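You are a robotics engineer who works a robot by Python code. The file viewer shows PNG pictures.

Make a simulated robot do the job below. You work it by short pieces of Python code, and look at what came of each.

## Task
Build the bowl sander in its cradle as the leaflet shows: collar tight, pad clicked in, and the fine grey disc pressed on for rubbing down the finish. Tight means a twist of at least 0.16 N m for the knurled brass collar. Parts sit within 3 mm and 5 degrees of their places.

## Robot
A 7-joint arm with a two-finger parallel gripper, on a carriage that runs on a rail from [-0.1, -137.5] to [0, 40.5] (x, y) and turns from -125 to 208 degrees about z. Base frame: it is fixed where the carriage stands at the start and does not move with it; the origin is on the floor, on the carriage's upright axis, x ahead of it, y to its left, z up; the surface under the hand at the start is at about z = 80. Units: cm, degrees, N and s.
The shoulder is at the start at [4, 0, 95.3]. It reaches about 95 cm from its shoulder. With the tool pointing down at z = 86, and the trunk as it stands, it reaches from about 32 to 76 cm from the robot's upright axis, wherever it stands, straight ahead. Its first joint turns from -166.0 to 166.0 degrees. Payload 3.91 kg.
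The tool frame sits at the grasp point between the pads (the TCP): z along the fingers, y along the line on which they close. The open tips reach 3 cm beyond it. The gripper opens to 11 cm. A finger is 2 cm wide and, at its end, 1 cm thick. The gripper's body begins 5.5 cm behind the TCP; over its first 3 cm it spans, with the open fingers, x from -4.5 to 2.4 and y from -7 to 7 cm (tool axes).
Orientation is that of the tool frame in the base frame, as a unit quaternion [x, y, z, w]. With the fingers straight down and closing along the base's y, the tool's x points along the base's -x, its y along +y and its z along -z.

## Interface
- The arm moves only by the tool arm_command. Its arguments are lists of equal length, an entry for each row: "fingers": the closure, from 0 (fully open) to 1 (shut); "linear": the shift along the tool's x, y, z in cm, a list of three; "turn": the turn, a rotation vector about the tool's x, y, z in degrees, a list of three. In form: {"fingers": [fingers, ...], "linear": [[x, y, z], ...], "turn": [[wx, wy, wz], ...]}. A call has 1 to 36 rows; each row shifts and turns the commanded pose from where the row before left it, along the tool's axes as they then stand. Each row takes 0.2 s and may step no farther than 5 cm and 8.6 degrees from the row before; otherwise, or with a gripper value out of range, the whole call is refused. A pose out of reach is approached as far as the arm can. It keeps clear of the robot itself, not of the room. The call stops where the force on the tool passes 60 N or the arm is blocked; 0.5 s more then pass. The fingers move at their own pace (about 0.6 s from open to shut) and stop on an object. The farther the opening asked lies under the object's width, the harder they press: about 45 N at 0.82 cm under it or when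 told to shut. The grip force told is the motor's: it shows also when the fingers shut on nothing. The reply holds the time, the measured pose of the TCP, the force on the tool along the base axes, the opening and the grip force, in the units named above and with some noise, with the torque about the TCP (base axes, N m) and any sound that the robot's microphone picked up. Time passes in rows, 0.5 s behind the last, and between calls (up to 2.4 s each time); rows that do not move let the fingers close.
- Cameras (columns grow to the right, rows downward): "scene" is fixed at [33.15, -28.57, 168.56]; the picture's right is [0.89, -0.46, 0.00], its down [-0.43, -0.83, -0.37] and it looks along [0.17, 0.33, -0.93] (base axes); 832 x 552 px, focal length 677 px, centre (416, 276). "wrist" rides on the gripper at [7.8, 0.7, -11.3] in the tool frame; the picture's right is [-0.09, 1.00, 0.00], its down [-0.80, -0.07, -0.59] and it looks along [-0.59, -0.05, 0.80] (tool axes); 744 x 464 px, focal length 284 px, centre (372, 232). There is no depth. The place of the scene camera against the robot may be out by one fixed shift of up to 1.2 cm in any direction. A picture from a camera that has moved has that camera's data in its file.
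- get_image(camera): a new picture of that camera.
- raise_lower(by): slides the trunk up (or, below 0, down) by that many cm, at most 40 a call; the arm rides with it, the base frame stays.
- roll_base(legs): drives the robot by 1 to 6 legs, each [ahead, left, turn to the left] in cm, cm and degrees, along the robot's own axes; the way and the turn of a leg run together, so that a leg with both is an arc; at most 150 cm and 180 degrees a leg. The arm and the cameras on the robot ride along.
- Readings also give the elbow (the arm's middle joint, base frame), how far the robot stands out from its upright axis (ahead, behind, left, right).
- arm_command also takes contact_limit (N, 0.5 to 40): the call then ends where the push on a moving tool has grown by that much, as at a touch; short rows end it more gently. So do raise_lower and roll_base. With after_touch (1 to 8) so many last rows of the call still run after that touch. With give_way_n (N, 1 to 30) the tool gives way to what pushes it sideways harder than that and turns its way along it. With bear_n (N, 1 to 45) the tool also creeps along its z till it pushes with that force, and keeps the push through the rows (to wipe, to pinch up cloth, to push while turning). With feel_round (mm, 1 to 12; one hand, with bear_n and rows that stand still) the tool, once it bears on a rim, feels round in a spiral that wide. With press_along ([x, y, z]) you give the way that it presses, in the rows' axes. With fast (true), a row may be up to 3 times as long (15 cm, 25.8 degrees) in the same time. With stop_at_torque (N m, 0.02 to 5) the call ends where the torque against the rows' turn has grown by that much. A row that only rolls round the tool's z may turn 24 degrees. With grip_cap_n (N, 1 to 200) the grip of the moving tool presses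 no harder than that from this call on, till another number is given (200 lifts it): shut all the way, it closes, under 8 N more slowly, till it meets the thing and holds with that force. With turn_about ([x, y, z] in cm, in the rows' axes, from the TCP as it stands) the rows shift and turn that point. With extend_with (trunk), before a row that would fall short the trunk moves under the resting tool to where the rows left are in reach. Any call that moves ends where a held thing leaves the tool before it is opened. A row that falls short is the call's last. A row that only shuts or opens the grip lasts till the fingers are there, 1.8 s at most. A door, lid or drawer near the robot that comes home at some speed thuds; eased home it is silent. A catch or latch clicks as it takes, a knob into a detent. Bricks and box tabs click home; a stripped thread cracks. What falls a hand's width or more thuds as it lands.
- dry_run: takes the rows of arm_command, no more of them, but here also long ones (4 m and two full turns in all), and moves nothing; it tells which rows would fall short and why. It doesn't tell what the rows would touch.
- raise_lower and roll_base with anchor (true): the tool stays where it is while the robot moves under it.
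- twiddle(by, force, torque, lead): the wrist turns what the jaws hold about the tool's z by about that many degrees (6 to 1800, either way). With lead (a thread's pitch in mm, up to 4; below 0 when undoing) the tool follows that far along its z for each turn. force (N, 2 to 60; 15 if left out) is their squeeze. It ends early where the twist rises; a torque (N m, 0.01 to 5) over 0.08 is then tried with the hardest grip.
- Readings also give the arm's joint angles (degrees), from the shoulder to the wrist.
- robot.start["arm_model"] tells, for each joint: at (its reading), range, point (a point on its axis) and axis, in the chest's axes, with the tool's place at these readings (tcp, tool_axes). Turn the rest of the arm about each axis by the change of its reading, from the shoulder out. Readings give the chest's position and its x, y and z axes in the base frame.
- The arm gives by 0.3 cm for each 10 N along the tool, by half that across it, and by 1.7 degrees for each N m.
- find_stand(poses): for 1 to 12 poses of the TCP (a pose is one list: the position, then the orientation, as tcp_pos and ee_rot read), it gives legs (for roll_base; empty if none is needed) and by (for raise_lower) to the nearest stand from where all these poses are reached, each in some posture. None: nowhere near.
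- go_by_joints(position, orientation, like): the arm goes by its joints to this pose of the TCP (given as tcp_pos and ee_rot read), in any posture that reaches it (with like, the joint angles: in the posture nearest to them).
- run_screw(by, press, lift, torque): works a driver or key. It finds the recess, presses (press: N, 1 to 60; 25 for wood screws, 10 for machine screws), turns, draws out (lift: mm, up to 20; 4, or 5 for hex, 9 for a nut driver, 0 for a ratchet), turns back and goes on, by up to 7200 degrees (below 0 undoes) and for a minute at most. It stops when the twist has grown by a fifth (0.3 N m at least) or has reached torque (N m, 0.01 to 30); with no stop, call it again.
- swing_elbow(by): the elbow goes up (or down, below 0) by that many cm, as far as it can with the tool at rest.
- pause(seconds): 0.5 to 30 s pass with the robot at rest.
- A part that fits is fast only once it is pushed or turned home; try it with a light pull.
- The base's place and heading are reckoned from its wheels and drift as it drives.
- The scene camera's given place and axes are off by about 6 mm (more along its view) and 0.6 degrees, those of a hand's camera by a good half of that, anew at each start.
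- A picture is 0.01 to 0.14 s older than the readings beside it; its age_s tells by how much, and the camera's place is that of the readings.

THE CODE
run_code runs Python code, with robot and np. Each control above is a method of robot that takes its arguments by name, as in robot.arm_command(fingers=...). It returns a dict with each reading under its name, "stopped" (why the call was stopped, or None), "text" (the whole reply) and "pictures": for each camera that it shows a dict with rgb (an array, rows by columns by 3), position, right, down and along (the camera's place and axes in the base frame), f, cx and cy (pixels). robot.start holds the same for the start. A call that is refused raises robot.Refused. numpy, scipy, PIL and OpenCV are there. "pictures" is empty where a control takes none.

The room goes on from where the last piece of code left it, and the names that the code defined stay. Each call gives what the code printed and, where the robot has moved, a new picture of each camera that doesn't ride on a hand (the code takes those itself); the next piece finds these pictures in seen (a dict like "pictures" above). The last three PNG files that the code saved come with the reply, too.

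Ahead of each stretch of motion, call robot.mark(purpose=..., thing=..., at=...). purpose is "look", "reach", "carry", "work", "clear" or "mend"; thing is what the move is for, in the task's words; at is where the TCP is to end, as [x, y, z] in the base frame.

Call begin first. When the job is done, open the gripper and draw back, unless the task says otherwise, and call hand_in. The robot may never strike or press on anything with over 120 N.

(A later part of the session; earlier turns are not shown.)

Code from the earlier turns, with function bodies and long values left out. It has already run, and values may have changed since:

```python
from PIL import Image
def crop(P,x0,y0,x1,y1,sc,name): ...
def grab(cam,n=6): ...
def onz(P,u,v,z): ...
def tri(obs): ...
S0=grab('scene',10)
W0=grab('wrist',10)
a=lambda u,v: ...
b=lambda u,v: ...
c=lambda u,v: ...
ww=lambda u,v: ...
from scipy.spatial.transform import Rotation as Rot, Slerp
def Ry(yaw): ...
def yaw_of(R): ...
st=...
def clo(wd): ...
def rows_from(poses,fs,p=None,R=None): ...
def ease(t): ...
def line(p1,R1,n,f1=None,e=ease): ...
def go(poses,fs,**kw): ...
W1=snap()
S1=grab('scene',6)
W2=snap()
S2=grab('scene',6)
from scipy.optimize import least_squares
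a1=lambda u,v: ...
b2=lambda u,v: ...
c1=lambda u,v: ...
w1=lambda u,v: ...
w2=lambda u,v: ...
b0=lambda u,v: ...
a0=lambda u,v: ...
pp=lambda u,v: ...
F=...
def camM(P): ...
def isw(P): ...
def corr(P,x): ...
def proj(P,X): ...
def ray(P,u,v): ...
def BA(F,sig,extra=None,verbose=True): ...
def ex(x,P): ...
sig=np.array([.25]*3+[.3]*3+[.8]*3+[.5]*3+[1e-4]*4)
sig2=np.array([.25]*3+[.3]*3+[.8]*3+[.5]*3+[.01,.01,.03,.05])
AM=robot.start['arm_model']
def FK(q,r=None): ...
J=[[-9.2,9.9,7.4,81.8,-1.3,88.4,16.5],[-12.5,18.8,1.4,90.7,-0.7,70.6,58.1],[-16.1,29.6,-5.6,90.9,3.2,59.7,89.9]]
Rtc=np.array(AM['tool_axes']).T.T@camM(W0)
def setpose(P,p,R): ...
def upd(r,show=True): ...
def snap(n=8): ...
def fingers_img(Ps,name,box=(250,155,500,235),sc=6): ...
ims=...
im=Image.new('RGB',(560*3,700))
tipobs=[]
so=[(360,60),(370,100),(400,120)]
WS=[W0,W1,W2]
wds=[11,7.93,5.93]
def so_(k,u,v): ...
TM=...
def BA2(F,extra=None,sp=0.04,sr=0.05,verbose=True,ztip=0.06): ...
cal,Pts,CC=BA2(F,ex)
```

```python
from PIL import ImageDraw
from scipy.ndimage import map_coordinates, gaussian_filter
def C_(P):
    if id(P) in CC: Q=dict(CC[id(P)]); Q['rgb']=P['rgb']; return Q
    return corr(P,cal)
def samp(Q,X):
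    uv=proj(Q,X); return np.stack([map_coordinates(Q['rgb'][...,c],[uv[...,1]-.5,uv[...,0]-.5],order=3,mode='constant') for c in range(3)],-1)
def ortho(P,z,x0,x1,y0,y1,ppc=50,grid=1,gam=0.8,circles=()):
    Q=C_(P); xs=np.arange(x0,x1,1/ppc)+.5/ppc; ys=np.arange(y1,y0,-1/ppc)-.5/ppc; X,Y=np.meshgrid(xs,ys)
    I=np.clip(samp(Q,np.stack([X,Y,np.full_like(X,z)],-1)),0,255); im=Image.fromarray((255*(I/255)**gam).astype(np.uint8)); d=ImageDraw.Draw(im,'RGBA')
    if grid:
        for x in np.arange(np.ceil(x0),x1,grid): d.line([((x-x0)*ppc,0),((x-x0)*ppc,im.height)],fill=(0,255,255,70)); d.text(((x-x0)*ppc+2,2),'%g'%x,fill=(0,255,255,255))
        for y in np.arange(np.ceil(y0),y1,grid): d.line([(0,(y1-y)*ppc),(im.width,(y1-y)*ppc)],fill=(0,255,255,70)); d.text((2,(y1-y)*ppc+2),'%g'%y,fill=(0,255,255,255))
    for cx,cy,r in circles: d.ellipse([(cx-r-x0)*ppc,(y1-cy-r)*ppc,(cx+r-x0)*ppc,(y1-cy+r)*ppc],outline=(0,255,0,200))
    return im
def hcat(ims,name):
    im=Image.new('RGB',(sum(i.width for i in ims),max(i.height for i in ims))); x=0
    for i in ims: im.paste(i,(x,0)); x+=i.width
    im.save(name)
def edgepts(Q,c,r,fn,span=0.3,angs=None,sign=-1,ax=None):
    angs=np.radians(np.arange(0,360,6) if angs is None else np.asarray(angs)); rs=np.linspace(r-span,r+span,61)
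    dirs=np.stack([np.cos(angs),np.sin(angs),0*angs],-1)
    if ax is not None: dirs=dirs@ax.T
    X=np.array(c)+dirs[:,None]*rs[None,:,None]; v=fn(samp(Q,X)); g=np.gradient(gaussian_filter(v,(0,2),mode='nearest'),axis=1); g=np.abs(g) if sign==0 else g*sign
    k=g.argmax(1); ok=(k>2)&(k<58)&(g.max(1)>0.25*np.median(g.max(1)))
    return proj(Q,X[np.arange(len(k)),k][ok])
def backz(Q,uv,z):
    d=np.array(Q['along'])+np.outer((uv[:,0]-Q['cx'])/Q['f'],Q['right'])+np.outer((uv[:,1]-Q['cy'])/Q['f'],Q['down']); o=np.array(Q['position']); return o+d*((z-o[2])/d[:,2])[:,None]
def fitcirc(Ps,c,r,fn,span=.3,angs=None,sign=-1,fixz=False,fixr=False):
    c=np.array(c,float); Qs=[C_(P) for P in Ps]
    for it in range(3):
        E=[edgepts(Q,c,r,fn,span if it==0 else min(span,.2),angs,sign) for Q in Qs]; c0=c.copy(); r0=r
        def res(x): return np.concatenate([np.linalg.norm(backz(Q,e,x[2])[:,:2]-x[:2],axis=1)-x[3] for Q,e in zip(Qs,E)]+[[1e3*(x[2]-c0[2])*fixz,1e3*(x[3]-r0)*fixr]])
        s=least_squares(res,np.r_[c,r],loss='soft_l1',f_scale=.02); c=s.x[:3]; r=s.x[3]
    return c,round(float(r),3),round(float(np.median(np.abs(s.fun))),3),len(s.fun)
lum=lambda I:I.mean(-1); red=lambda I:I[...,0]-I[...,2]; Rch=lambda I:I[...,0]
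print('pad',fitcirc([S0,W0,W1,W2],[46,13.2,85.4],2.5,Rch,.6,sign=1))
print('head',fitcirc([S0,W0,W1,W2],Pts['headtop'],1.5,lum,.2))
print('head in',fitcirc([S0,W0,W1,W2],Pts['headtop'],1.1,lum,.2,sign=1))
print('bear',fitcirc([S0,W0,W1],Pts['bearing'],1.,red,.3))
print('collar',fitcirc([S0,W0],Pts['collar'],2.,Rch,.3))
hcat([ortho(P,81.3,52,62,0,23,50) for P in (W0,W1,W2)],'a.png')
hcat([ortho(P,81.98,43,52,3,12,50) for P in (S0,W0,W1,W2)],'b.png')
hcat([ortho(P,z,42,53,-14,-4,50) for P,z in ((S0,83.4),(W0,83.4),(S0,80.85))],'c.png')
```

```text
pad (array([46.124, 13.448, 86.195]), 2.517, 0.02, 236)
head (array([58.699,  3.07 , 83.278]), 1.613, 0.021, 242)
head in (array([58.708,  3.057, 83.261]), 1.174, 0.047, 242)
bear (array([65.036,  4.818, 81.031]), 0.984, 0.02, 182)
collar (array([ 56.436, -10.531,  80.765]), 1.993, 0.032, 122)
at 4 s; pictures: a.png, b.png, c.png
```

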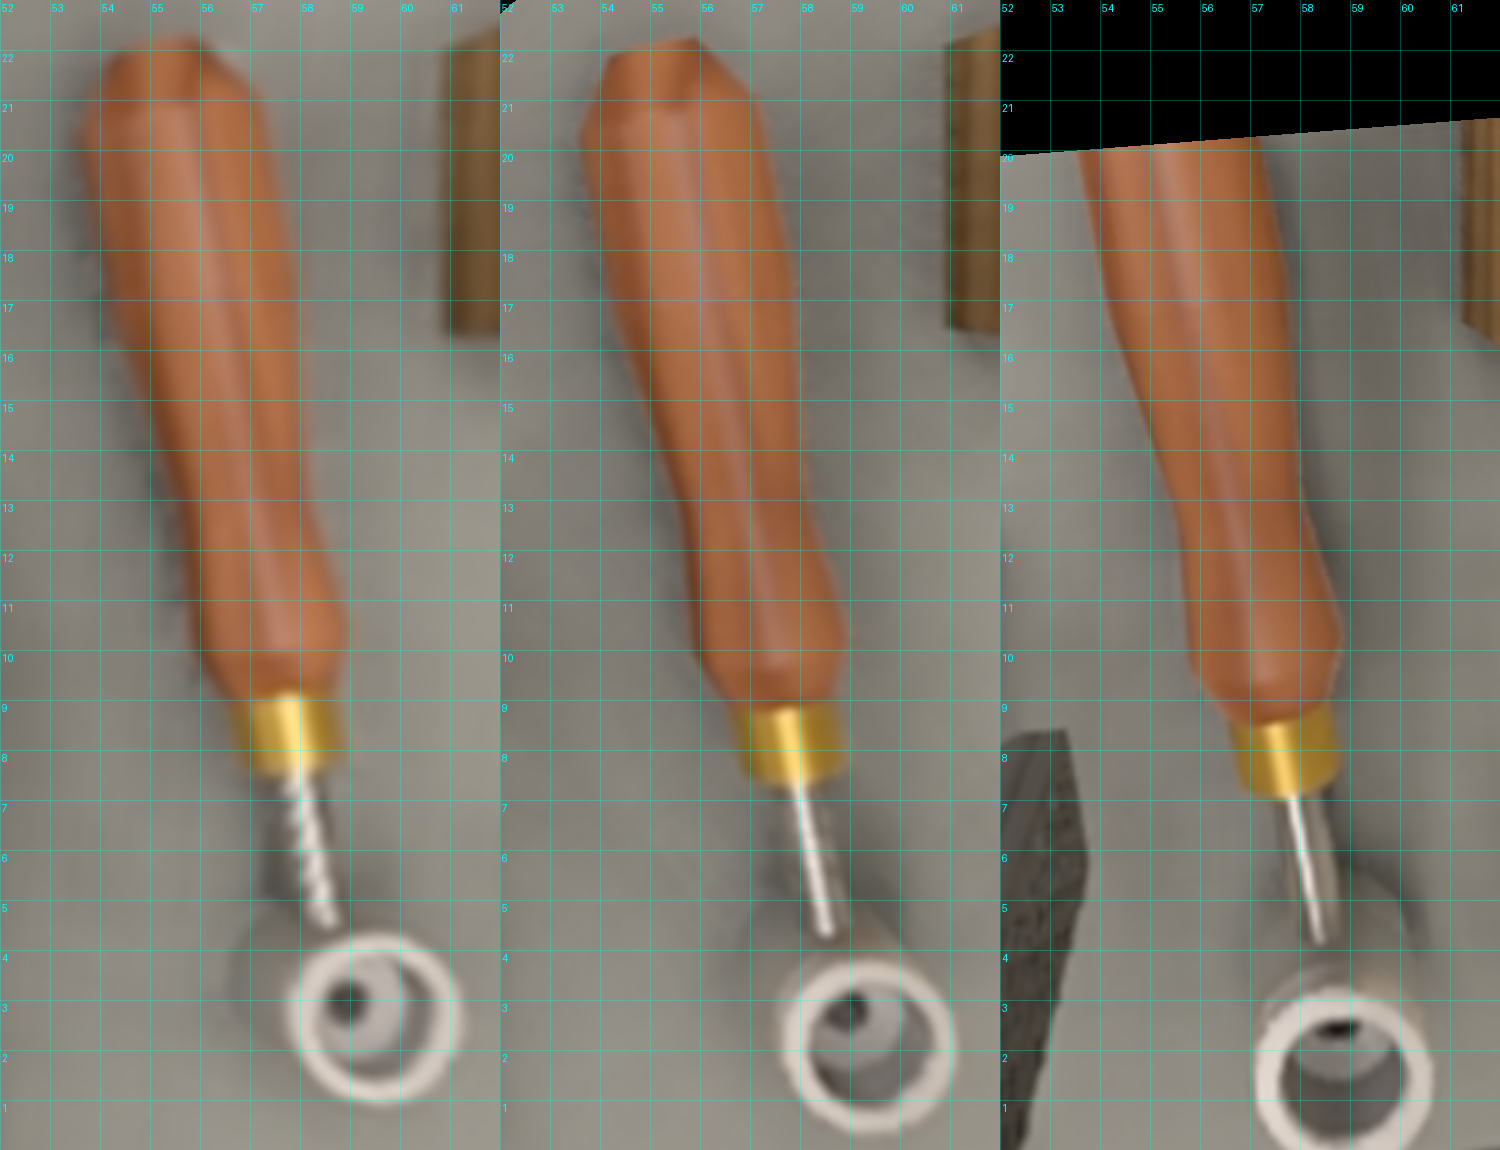

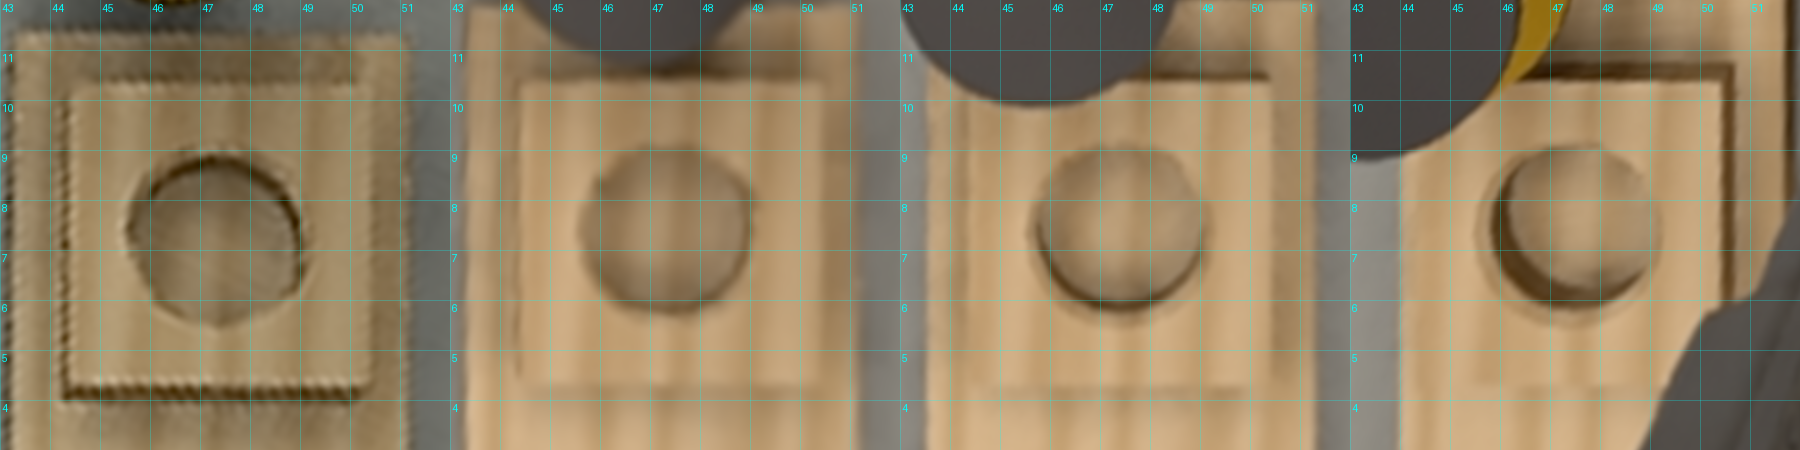

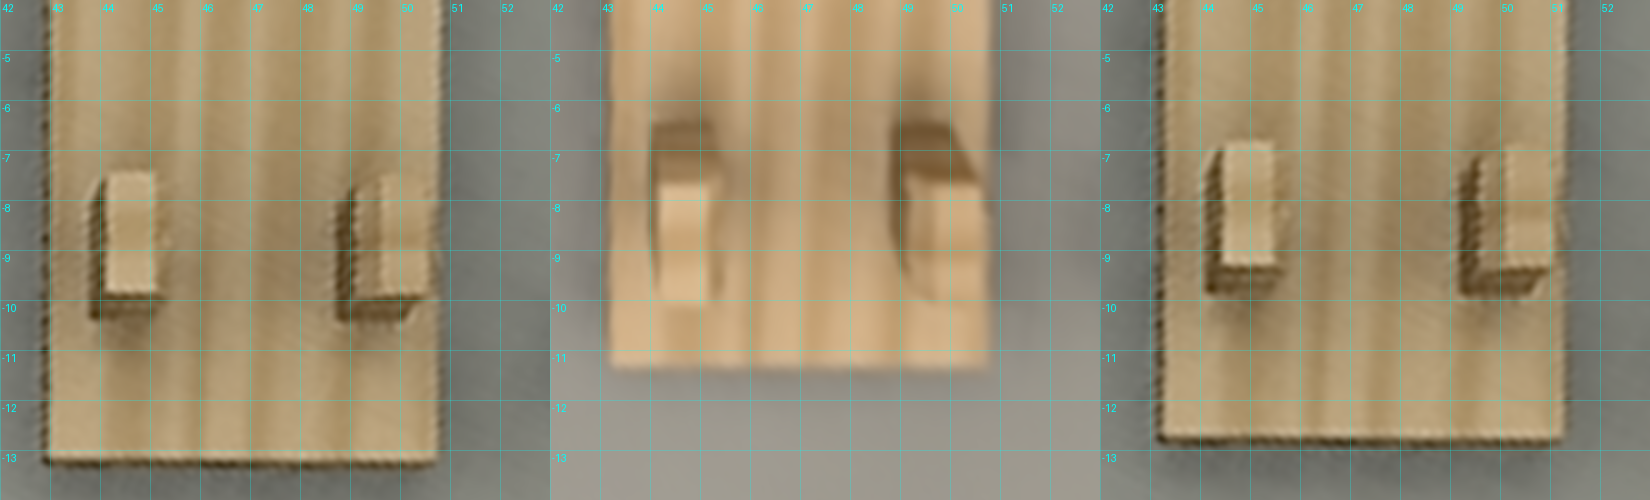

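```python
HEAD0=np.array([58.70,3.07,83.27]); REC=np.array([47.40,7.34]); PAD0=np.array([46.124,13.448,86.195])
g=np.array([56.86,12.40,83.05])
robot.mark(purpose='reach',thing='sander handle',at=g.tolist())
p0=st['p'].copy(); ps,fs=line(g,Ry(-79),7,clo(4.4))
ps=[(np.r_[p0[:2]+(g[:2]-p0[:2])*min(1,ease(min(1,(i+1)/4))),p[2]],R) for i,(p,R) in enumerate(ps)]
r=go(ps,fs)
W3=snap(); crop(W3,0,0,744,464,2,'w.png')
hcat([ortho(W3,81.4,52,62,5,21,50,circles=[(st['p'][0],st['p'][1],1.2)])],'a.png')
```

```text
clock: 6.0
tcp_pos: [56.76, 12.33, 83.03]
contact_force: [0.2, -0.2, 0.1]
wrist_torque: [0.01, 0.0, -0.02]
grip_width: 4.5
grip_force: 0.0
joint angles: [-16.6, 34.6, -4.8, 96.9, 4.0, 48.5, 88.8]
elbow: [27.65, 6.66, 124.62]
joints allow a turn about the tool's z of: [120.0, -310.0]
chest position: [-0.02, -0.01, 95.28]
FK [56.763 12.328 82.975] yaw -78.8 zaxis [ 0.001  0.005 -1.   ] stopped None
at 6 s; pictures: scene, w.png, a.png
```

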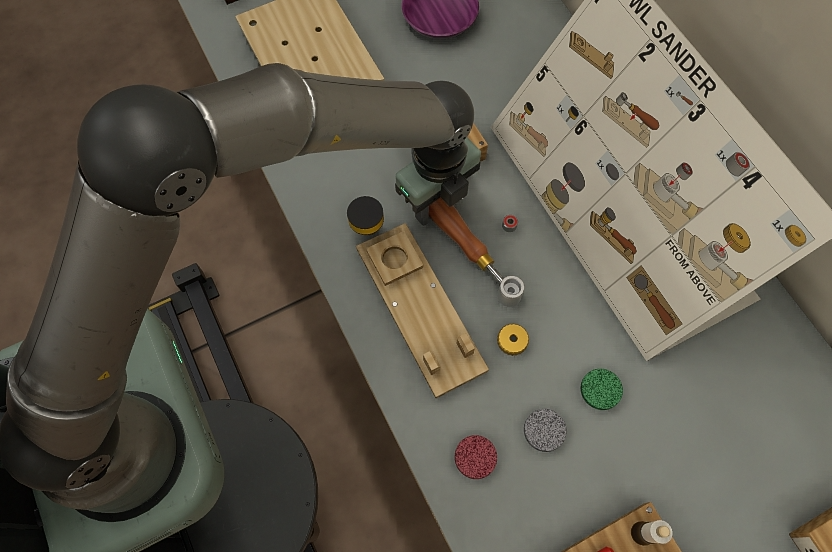

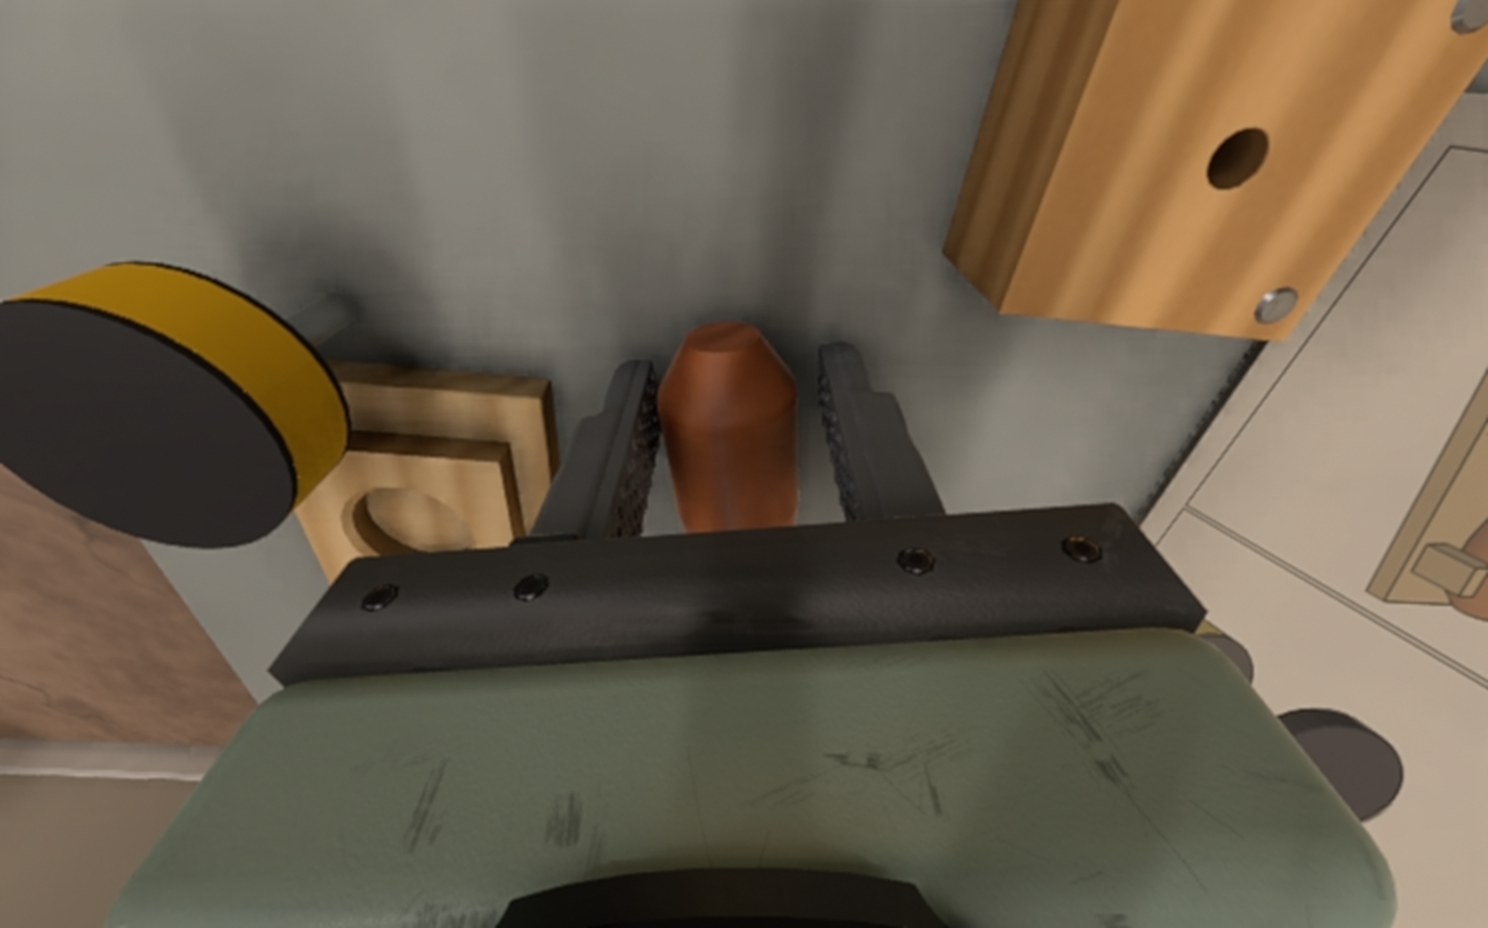

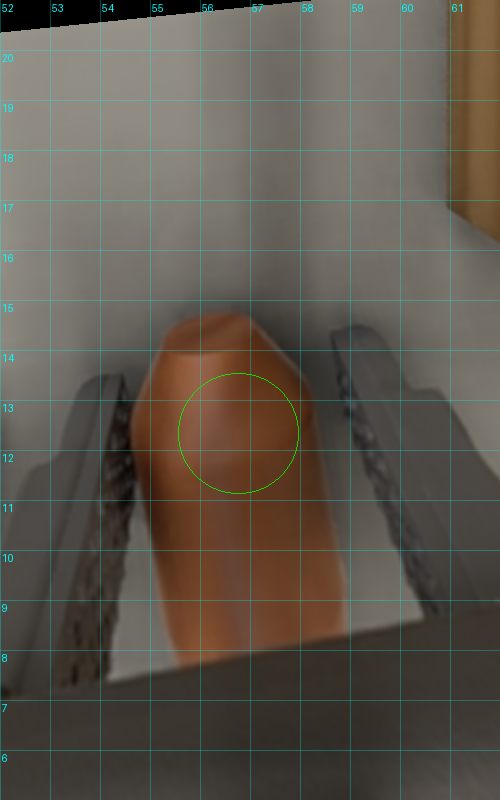

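```python
S3=grab('scene',10)
h=onz(C_(S3),511.5,287,83.27); print(h)
print(fitcirc([S3],h,1.6,lum,.3,fixz=True), fitcirc([S0],HEAD0,1.6,lum,.3,fixz=True))
print(fitcirc([S3],h,1.17,lum,.3,sign=1,fixz=True), fitcirc([S0],HEAD0,1.17,lum,.3,sign=1,fixz=True))
print('pad',fitcirc([S3],PAD0,2.5,Rch,.4,sign=1,fixz=True),fitcirc([S0],PAD0,2.5,Rch,.4,sign=1,fixz=True))
hcat([ortho(S0,81.4,52,64,-8,23,40),ortho(S3,81.4,52,64,-8,23,40),ortho(W3,81.4,52,64,-8,23,40)],'a.png')
d=np.abs(S3['rgb']-np.asarray(seen['scene']['rgb'])).mean(-1); print(gaussian_filter(d,2).max())
hcat([ortho(W3,79.6,42,52,8,18,60),ortho(W3,81.98,42,52,4,14,60,circles=[(47.4,7.34,1.85)])],'b.png')
```

```text
[59.229 -4.665 83.27 ]
(array([59.331, -4.681, 83.27 ]), 1.607, 0.02, 62) (array([58.696,  3.046, 83.27 ]), 1.597, 0.015, 62)
(array([59.321, -4.701, 83.27 ]), 1.208, 0.02, 62) (array([58.701,  3.029, 83.27 ]), 1.212, 0.021, 62)
pad (array([46.13 , 13.426, 86.195]), 2.528, 0.014, 62) (array([46.128, 13.43 , 86.195]), 2.527, 0.013, 62)
1.0143037785726206
at 6 s; pictures: a.png, b.png
```

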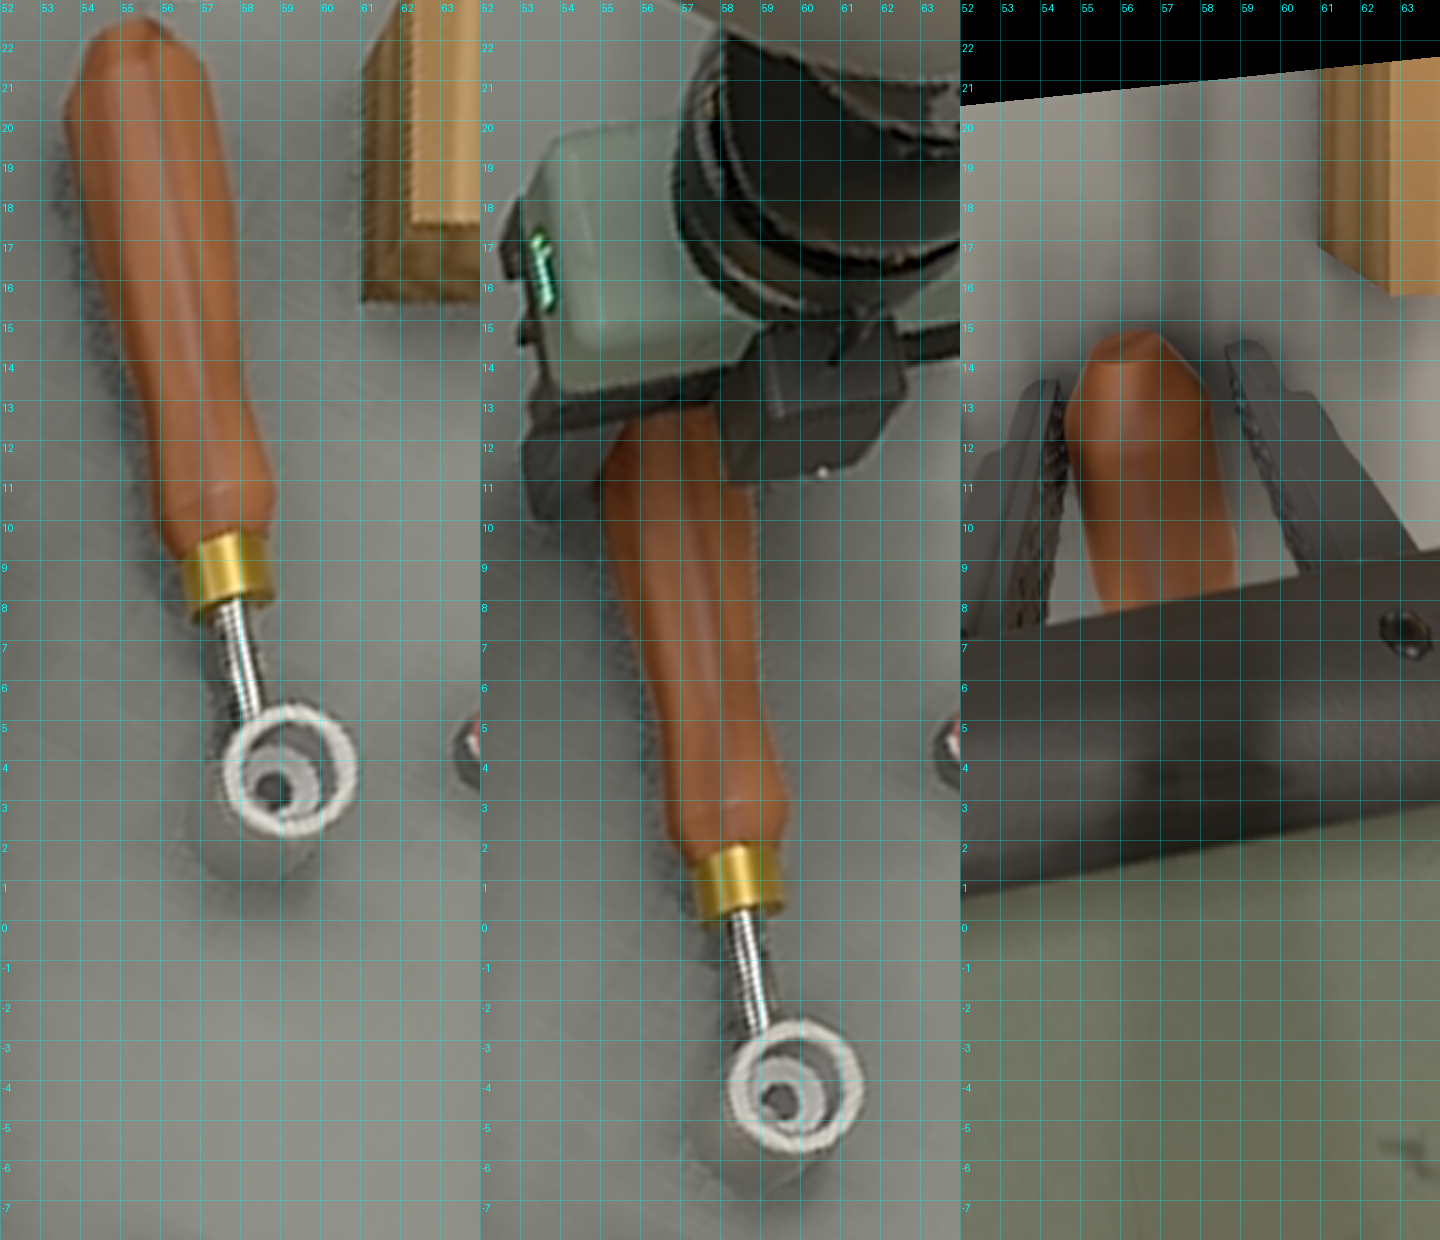

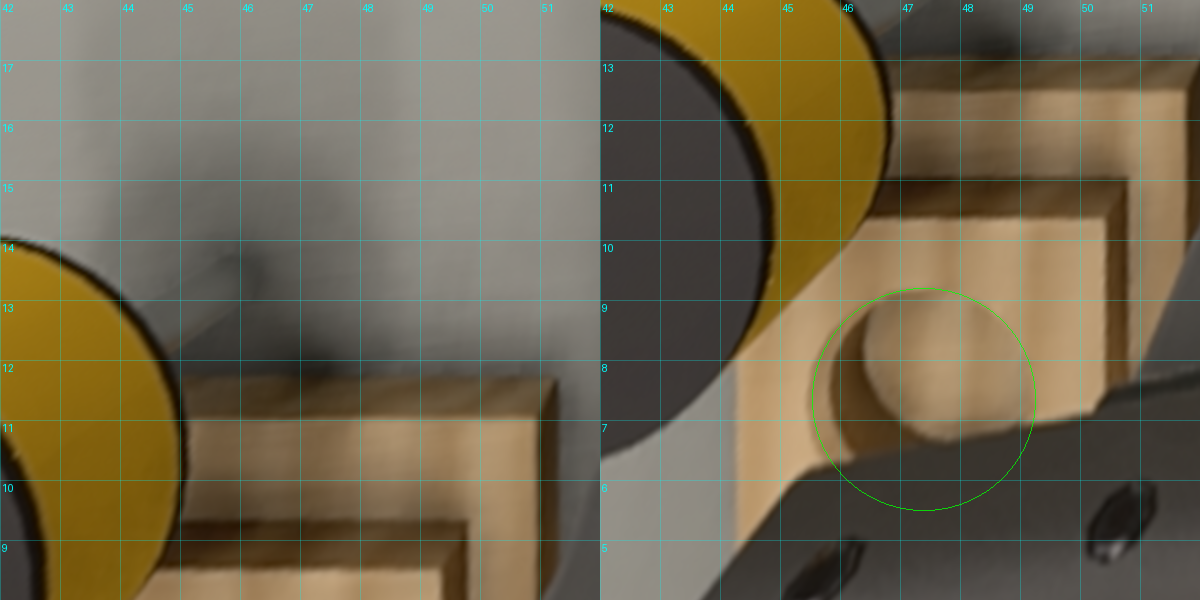

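```python
g=np.array([57.79,4.72,83.0])
robot.mark(purpose='mend',thing='sander handle',at=g.tolist())
ps,fs=line(g,Ry(-80.7),7); fs=[clo(5.2)]*7
r=go(ps,fs)
S4=grab('scene',4); h=fitcirc([S4],[59.33,-4.68,83.27],1.6,lum,.3,fixz=True); print(h)
W4=snap(4)
if np.linalg.norm(h[0][:2]-[59.33,-4.68])<0.1 and h[2]<0.04:
    robot.mark(purpose='reach',thing='sander handle',at=g.tolist())
    r=upd(robot.arm_command(fingers=[1.0],linear=[[0,0,0]],turn=[[0,0,0]],grip_cap_n=45)); st['f']=1.0
S5=grab('scene',8); W5=snap(); print(fitcirc([S5],[59.33,-4.68,83.27],1.6,lum,.4,fixz=True))
hcat([ortho(S4,81.4,52,64,-8,16,40),ortho(S5,81.4,52,64,-8,16,40),ortho(W5,81.4,52,64,-8,16,40)],'a.png'); crop(W5,0,0,744,464,2,'w.png')
```

```text
clock: 7.8
tcp_pos: [57.95, 4.83, 83.08]
contact_force: [-0.7, -0.8, 1.1]
wrist_torque: [0.0, 0.0, 0.01]
grip_width: 5.22
grip_force: 0.1
joint angles: [-9.6, 34.6, -6.1, 96.9, 4.8, 48.9, 81.9]
elbow: [28.16, 3.76, 124.66]
joints allow a turn about the tool's z of: [130.0, -300.0]
chest position: [-0.01, -0.01, 95.28]
FK [57.858  4.851 83.024] yaw -80.5 zaxis [-0.003  0.002 -1.   ] stopped None
(array([59.337, -4.682, 83.27 ]), 1.608, 0.019, 62)
clock: 8.3
tcp_pos: [57.91, 4.83, 83.08]
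contact_force: [0.5, 0.8, 0.8]
mean force: [-0.39, 0.25, 0.4]
wrist_torque: [-0.01, 0.01, -0.05]
grip_width: 2.71
grip_force: 44.8
joint angles: [-9.6, 34.5, -6.1, 96.9, 4.8, 48.9, 81.9]
elbow: [28.72, 3.56, 124.61]
joints allow a turn about the tool's z of: [130.0, -300.0]
chest position: [-0.01, -0.01, 95.28]
FK [57.879  4.854 83.118] yaw -80.5 zaxis [-0.002  0.002 -1.   ] stopped None
(array([59.33 , -4.682, 83.27 ]), 1.608, 0.019, 62)
at 8 s; pictures: scene, a.png, w.png
```

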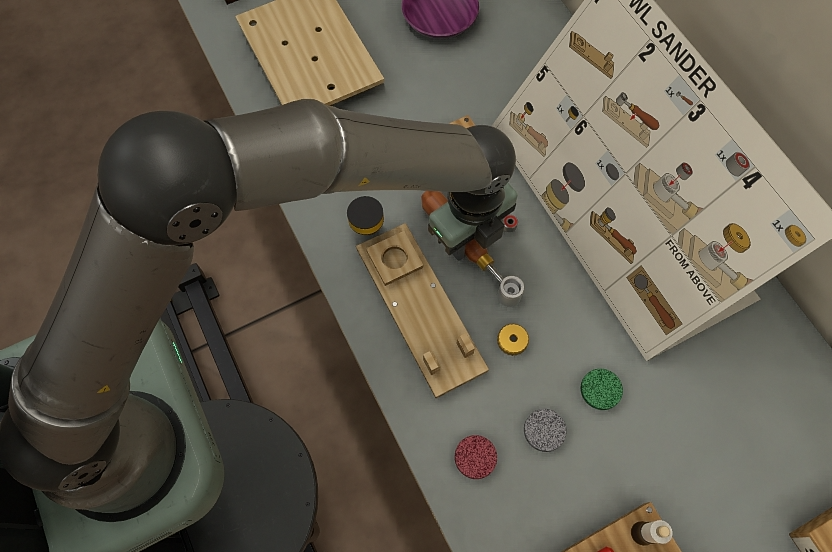

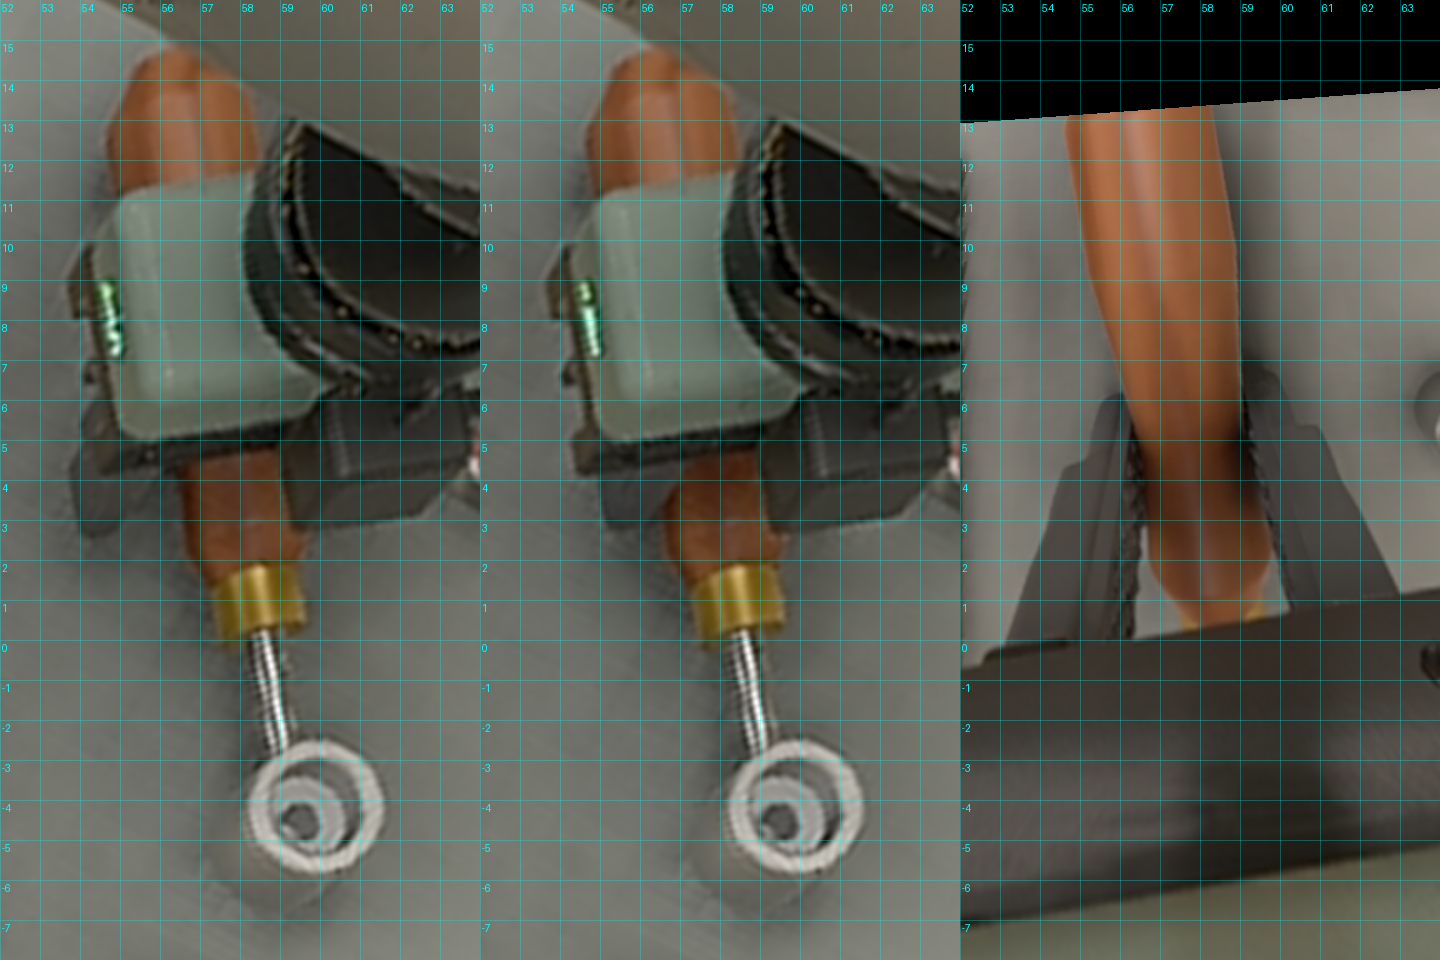

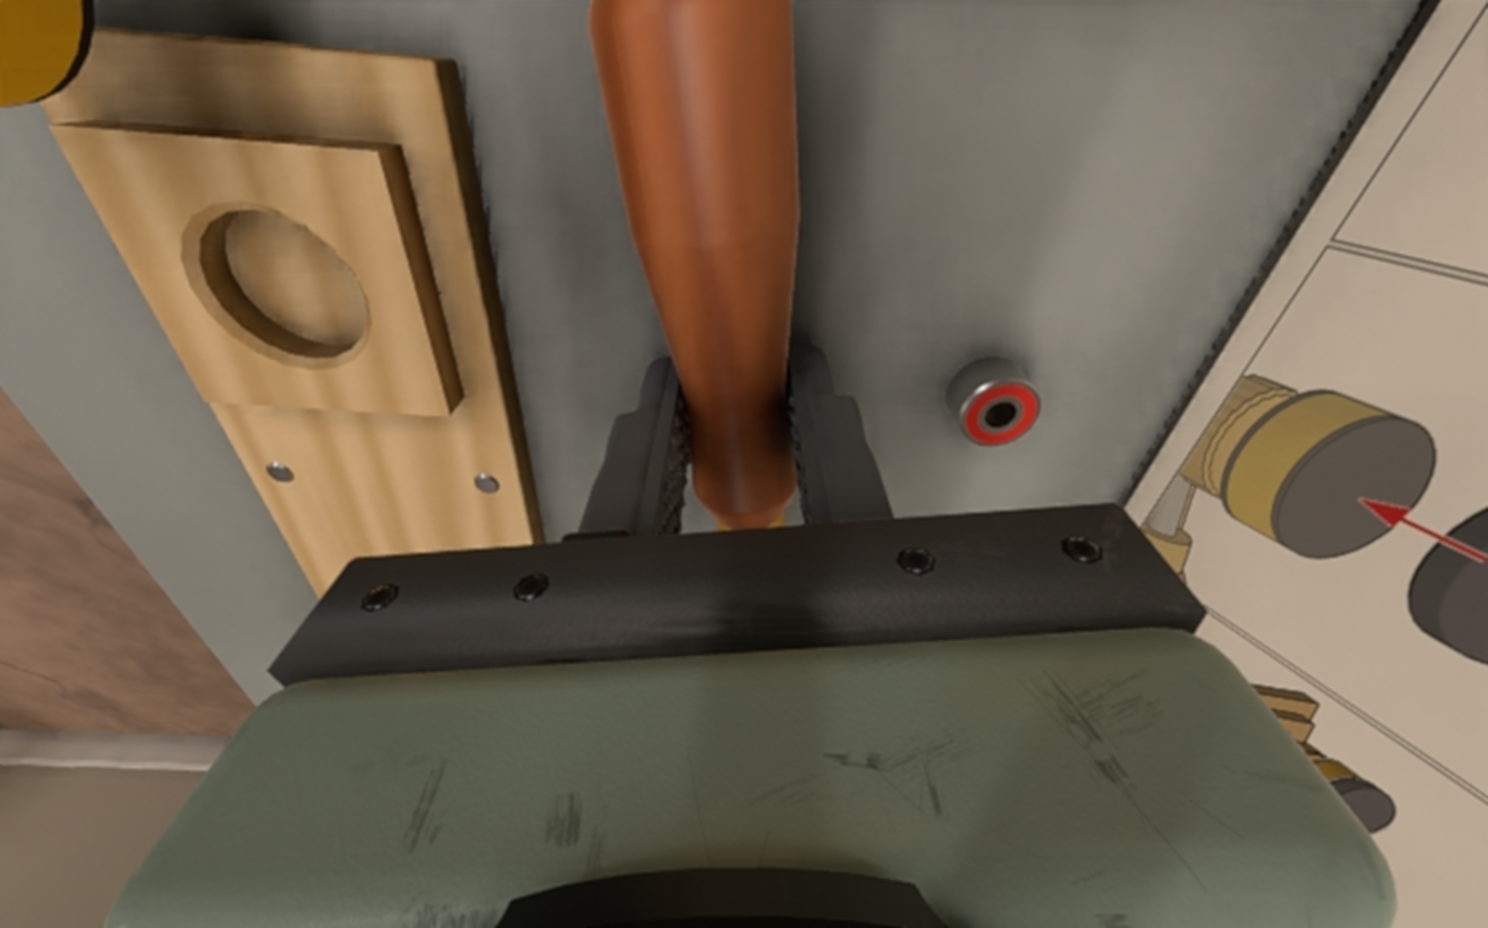

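```python
pg=np.array([57.88,4.85,83.07]); Rg=st['R'].copy(); headT=Rg.T@(np.array([59.33,-4.66,83.27])-pg); print(headT)
dy=89.7-(-80.7); Rz=lambda d:Rot.from_euler('z',d,degrees=True).as_matrix()
Rt=Rz(dy)@Rg; pt=np.array([47.38,7.34,83.27+1.22])-Rt@headT; print(pt)
def trap(t,a=0.15):
    t=np.clip(t,0,1); v=1/(1-a)
    return v*t*t/(2*a) if t<a else (1-v*(1-t)**2/(2*a) if t>1-a else v*(t-a/2))
def sm(t): t=np.clip(t,0,1); return t*t*(3-2*t)
p0=st['p'].copy(); ps=[]; N=31
for i in range(1,N+1):
    u=trap((i-2.5)/25); xy=p0[:2]+(pt[:2]-p0[:2])*np.array([sm((i-3)/25),sm((i-2)/20)])
    z=p0[2]+(92.0-p0[2])*sm(i/7)+(87.0-92.0)*sm((i-22)/9)
    ps.append((np.r_[xy,z],Rz(dy*u)@Rg))
for p,R in ps[::2]:
    pts=[p+R@np.array([s,0,1.65]) for s in np.linspace(-9.6,9.6,20)]
    print(p,round(yaw_of(R)),'pad gap',round(min(np.linalg.norm(q[:2]-PAD0[:2]) for q in pts)-4.4,1),'dz',round(p[2]-3.47-86.2,1))
rw=rows_from(ps,[1.0]*N); print(robot.dry_run(**rw)['text'])
robot.mark(purpose='carry',thing='sander handle',at=pt.tolist())
r=go(ps,[1.0]*N)
S6=grab('scene',8); W6=snap(); hp=st['p']+st['R']@headT; print(hp, fitcirc([S6],hp,1.6,lum,.4,fixz=True))
hcat([ortho(S6,hp[2],42,53,-14,16,40,circles=[(hp[0],hp[1],1.6)]),ortho(W6,hp[2]-1.87,42,53,-14,16,40),ortho(W6,83.5,42,53,-14,16,40)],'a.png'); crop(W6,0,0,744,464,2,'w.png')
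```

```text
[-9.618 -0.139 -0.219]
[47.224 -2.279 84.29 ]
[57.879  4.854 83.61 ] -81 pad gap 5.8 dz -6.1
[57.879  4.802 86.614] -80 pad gap 5.8 dz -3.1
[57.685  4.421 90.239] -74 pad gap 4.5 dz 0.6
[57.148  3.74  92.   ] -59 pad gap 1.9 dz 2.3
[56.332  2.844 92.   ] -43 pad gap 0.7 dz 2.3
[55.304  1.821 92.   ] -27 pad gap 2.8 dz 2.3
[54.128  0.755 92.   ] -11 pad gap 6.5 dz 2.3
[52.871 -0.269 92.   ] 5 pad gap 9.8 dz 2.3
[51.597 -1.164 92.   ] 21 pad gap 11.2 dz 2.3
[50.372 -1.845 92.   ] 37 pad gap 10.4 dz 2.3
[49.262 -2.227 92.   ] 53 pad gap 7.6 dz 2.3
[48.332 -2.279 91.829] 69 pad gap 4.4 dz 2.2
[47.647 -2.279 90.704] 83 pad gap 2.3 dz 1.0
[47.274 -2.279 89.085] 90 pad gap 1.8 dz -0.6
[47.224 -2.279 87.631] 90 pad gap 1.8 dz -2.0
[47.224 -2.279 87.   ] 90 pad gap 1.8 dz -2.7
every row is in reach
clock: 14.8
tcp_pos: [47.23, -2.21, 87.05]
contact_force: [-0.4, 0.1, -2.1]
wrist_torque: [0.02, 0.02, 0.03]
grip_width: 2.71
grip_force: 45.5
joint angles: [23.4, 19.1, 23.9, 117.3, -11.1, 45.7, -82.3]
elbow: [18.96, -4.96, 129.87]
joints allow a turn about the tool's z of: [320.0, -140.0]
chest position: [-0.01, -0.01, 95.3]
FK [47.207 -2.278 87.065] yaw 89.4 zaxis [-0.001 -0.005 -1.   ] stopped None
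[47.447  7.34  87.235] (array([47.51 ,  7.295, 87.235]), 1.609, 0.053, 47)
at 15 s; pictures: scene, a.png, w.png
```

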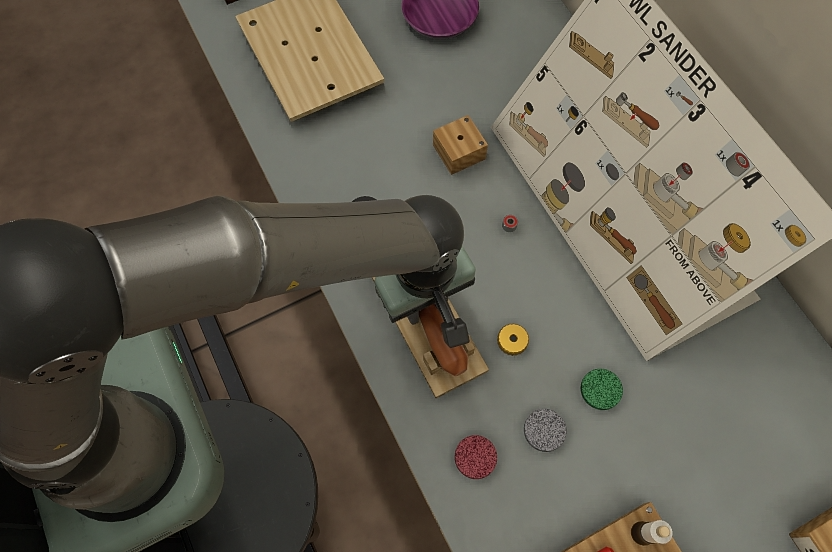

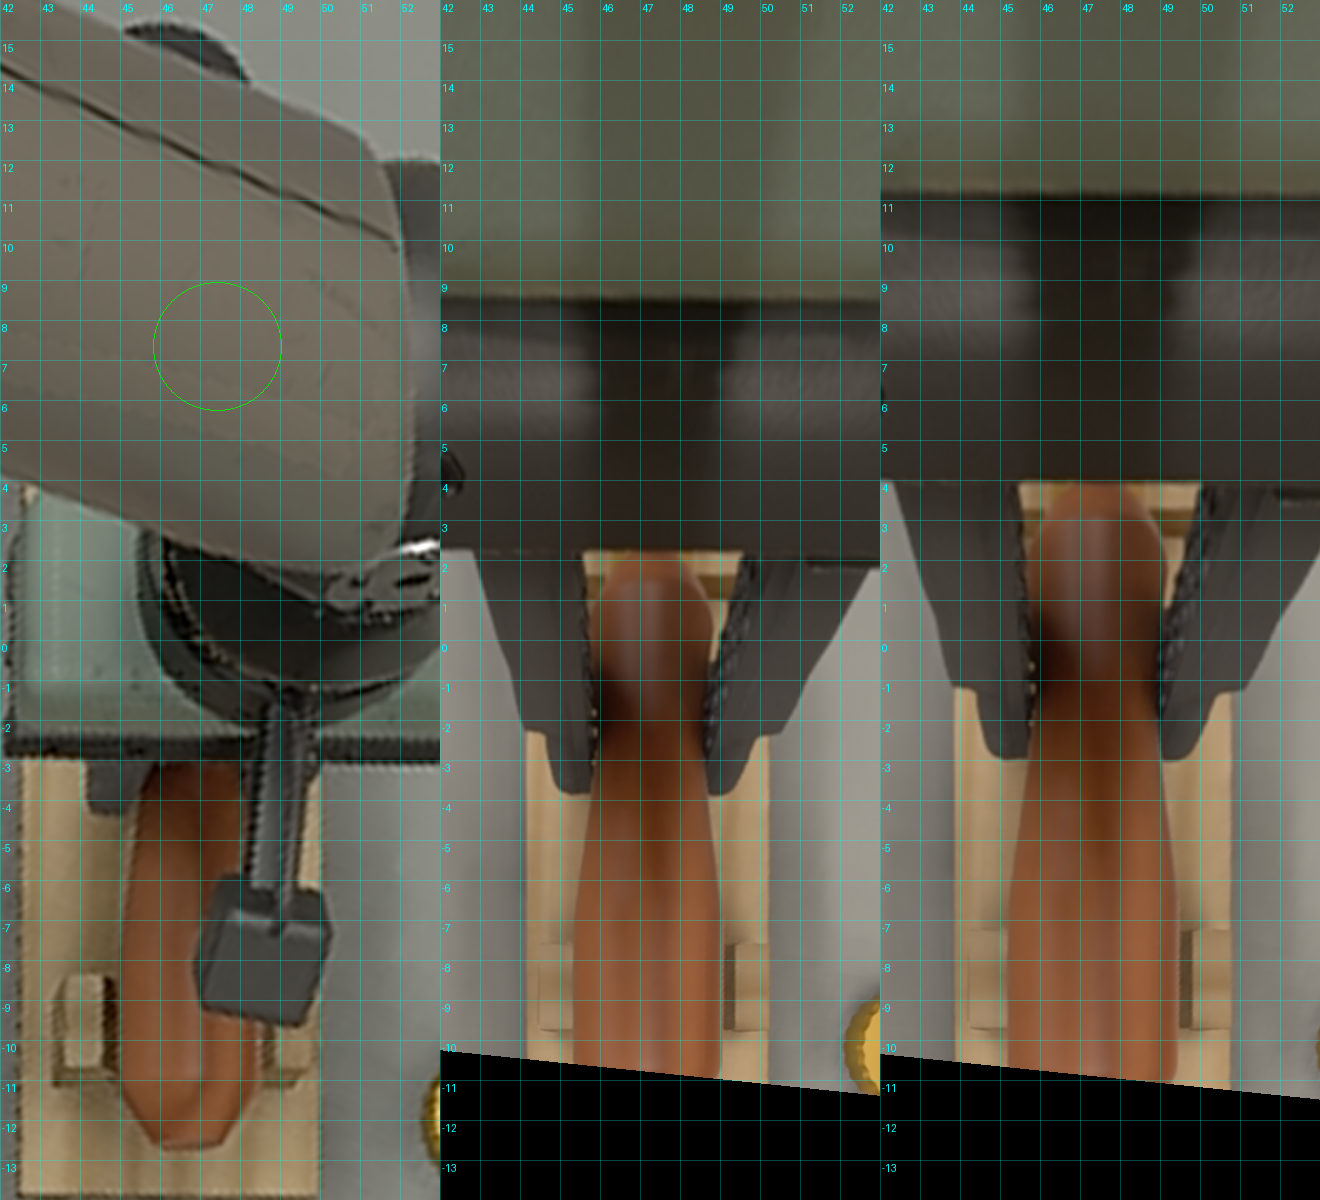

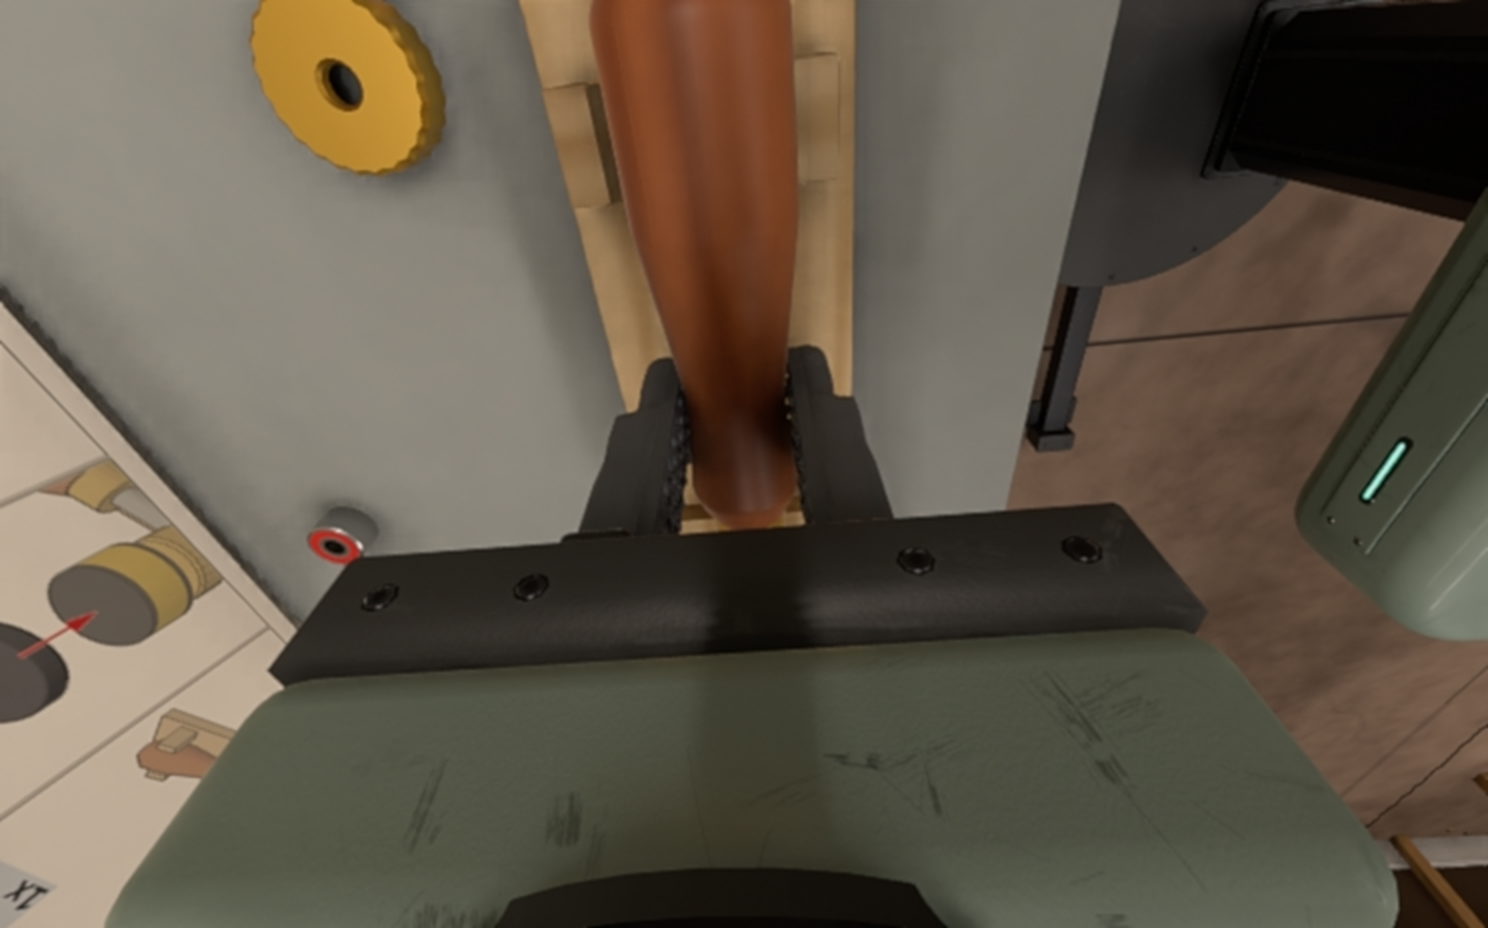

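```python
def patches(items,name,h=14,sc=10,ncol=5):
    ims=[];info=[]
    for P,k in items:
        uv=proj(C_(P),Pts[k]); u0,v0=int(round(uv[0]))-h,int(round(uv[1]))-h
        im=crop(P,u0,v0,u0+2*h,v0+2*h,sc,'/tmp/t.jpg'); d=ImageDraw.Draw(im); x,y=(uv-[u0,v0])*sc
        d.ellipse([x-2,y-2,x+2,y+2],fill=(0,255,0)); d.text((3,3),'%d %s (%d,%d)'%(len(ims),k,x+(len(ims)%ncol)*2*h*sc,y+(len(ims)//ncol)*2*h*sc),fill=(0,255,255)); ims.append(im); info.append((P,k,u0,v0))
    s=2*h*sc; im=Image.new('RGB',(s*ncol,s*((len(ims)-1)//ncol+1)))
    for i,m in enumerate(ims): im.paste(m,((i%ncol)*s,(i//ncol)*s))
    im.save(name); return info
info=patches([(W3,'cr2'),(W3,'blk_c4'),(W3,'wc1'),(W3,'wb1'),(W3,'wscrew1'),(W5,'cr2'),(W5,'blk_c4'),(W5,'blk_c2'),(W5,'screw1'),(W5,'screw2'),(W5,'bearing'),(W6,'bearing'),(W6,'collar'),(W5,'blk_c1'),(W3,'woodhole')],'a.png',h=15)
print('collar W6',fitcirc([W6],[56.43,-10.53,80.85],2.,red,.4,fixz=True,angs=np.arange(-20,200,5)))
print('bear W5',fitcirc([W5],[65.03,4.82,81.03],1.,red,.3,fixz=True),fitcirc([W4],[65.03,4.82,81.03],1.,red,.3,fixz=True))
hcat([ortho(W5,81.98,43,52,3,12,60,circles=[(47.4,7.34,1.85)]),ortho(W6,81.98,43,52,-2,7,60),ortho(W6,80.85,43,52,-11,-2,60)],'b.png')
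```

```text
collar W6 (array([ 56.433, -10.467,  80.85 ]), 2.334, 0.036, 46)
bear W5 (array([65.261,  4.87 , 81.03 ]), 0.957, 0.0, 62) (array([65.136,  4.924, 81.03 ]), 0.949, 0.001, 62)
at 15 s; pictures: a.png, b.png
```

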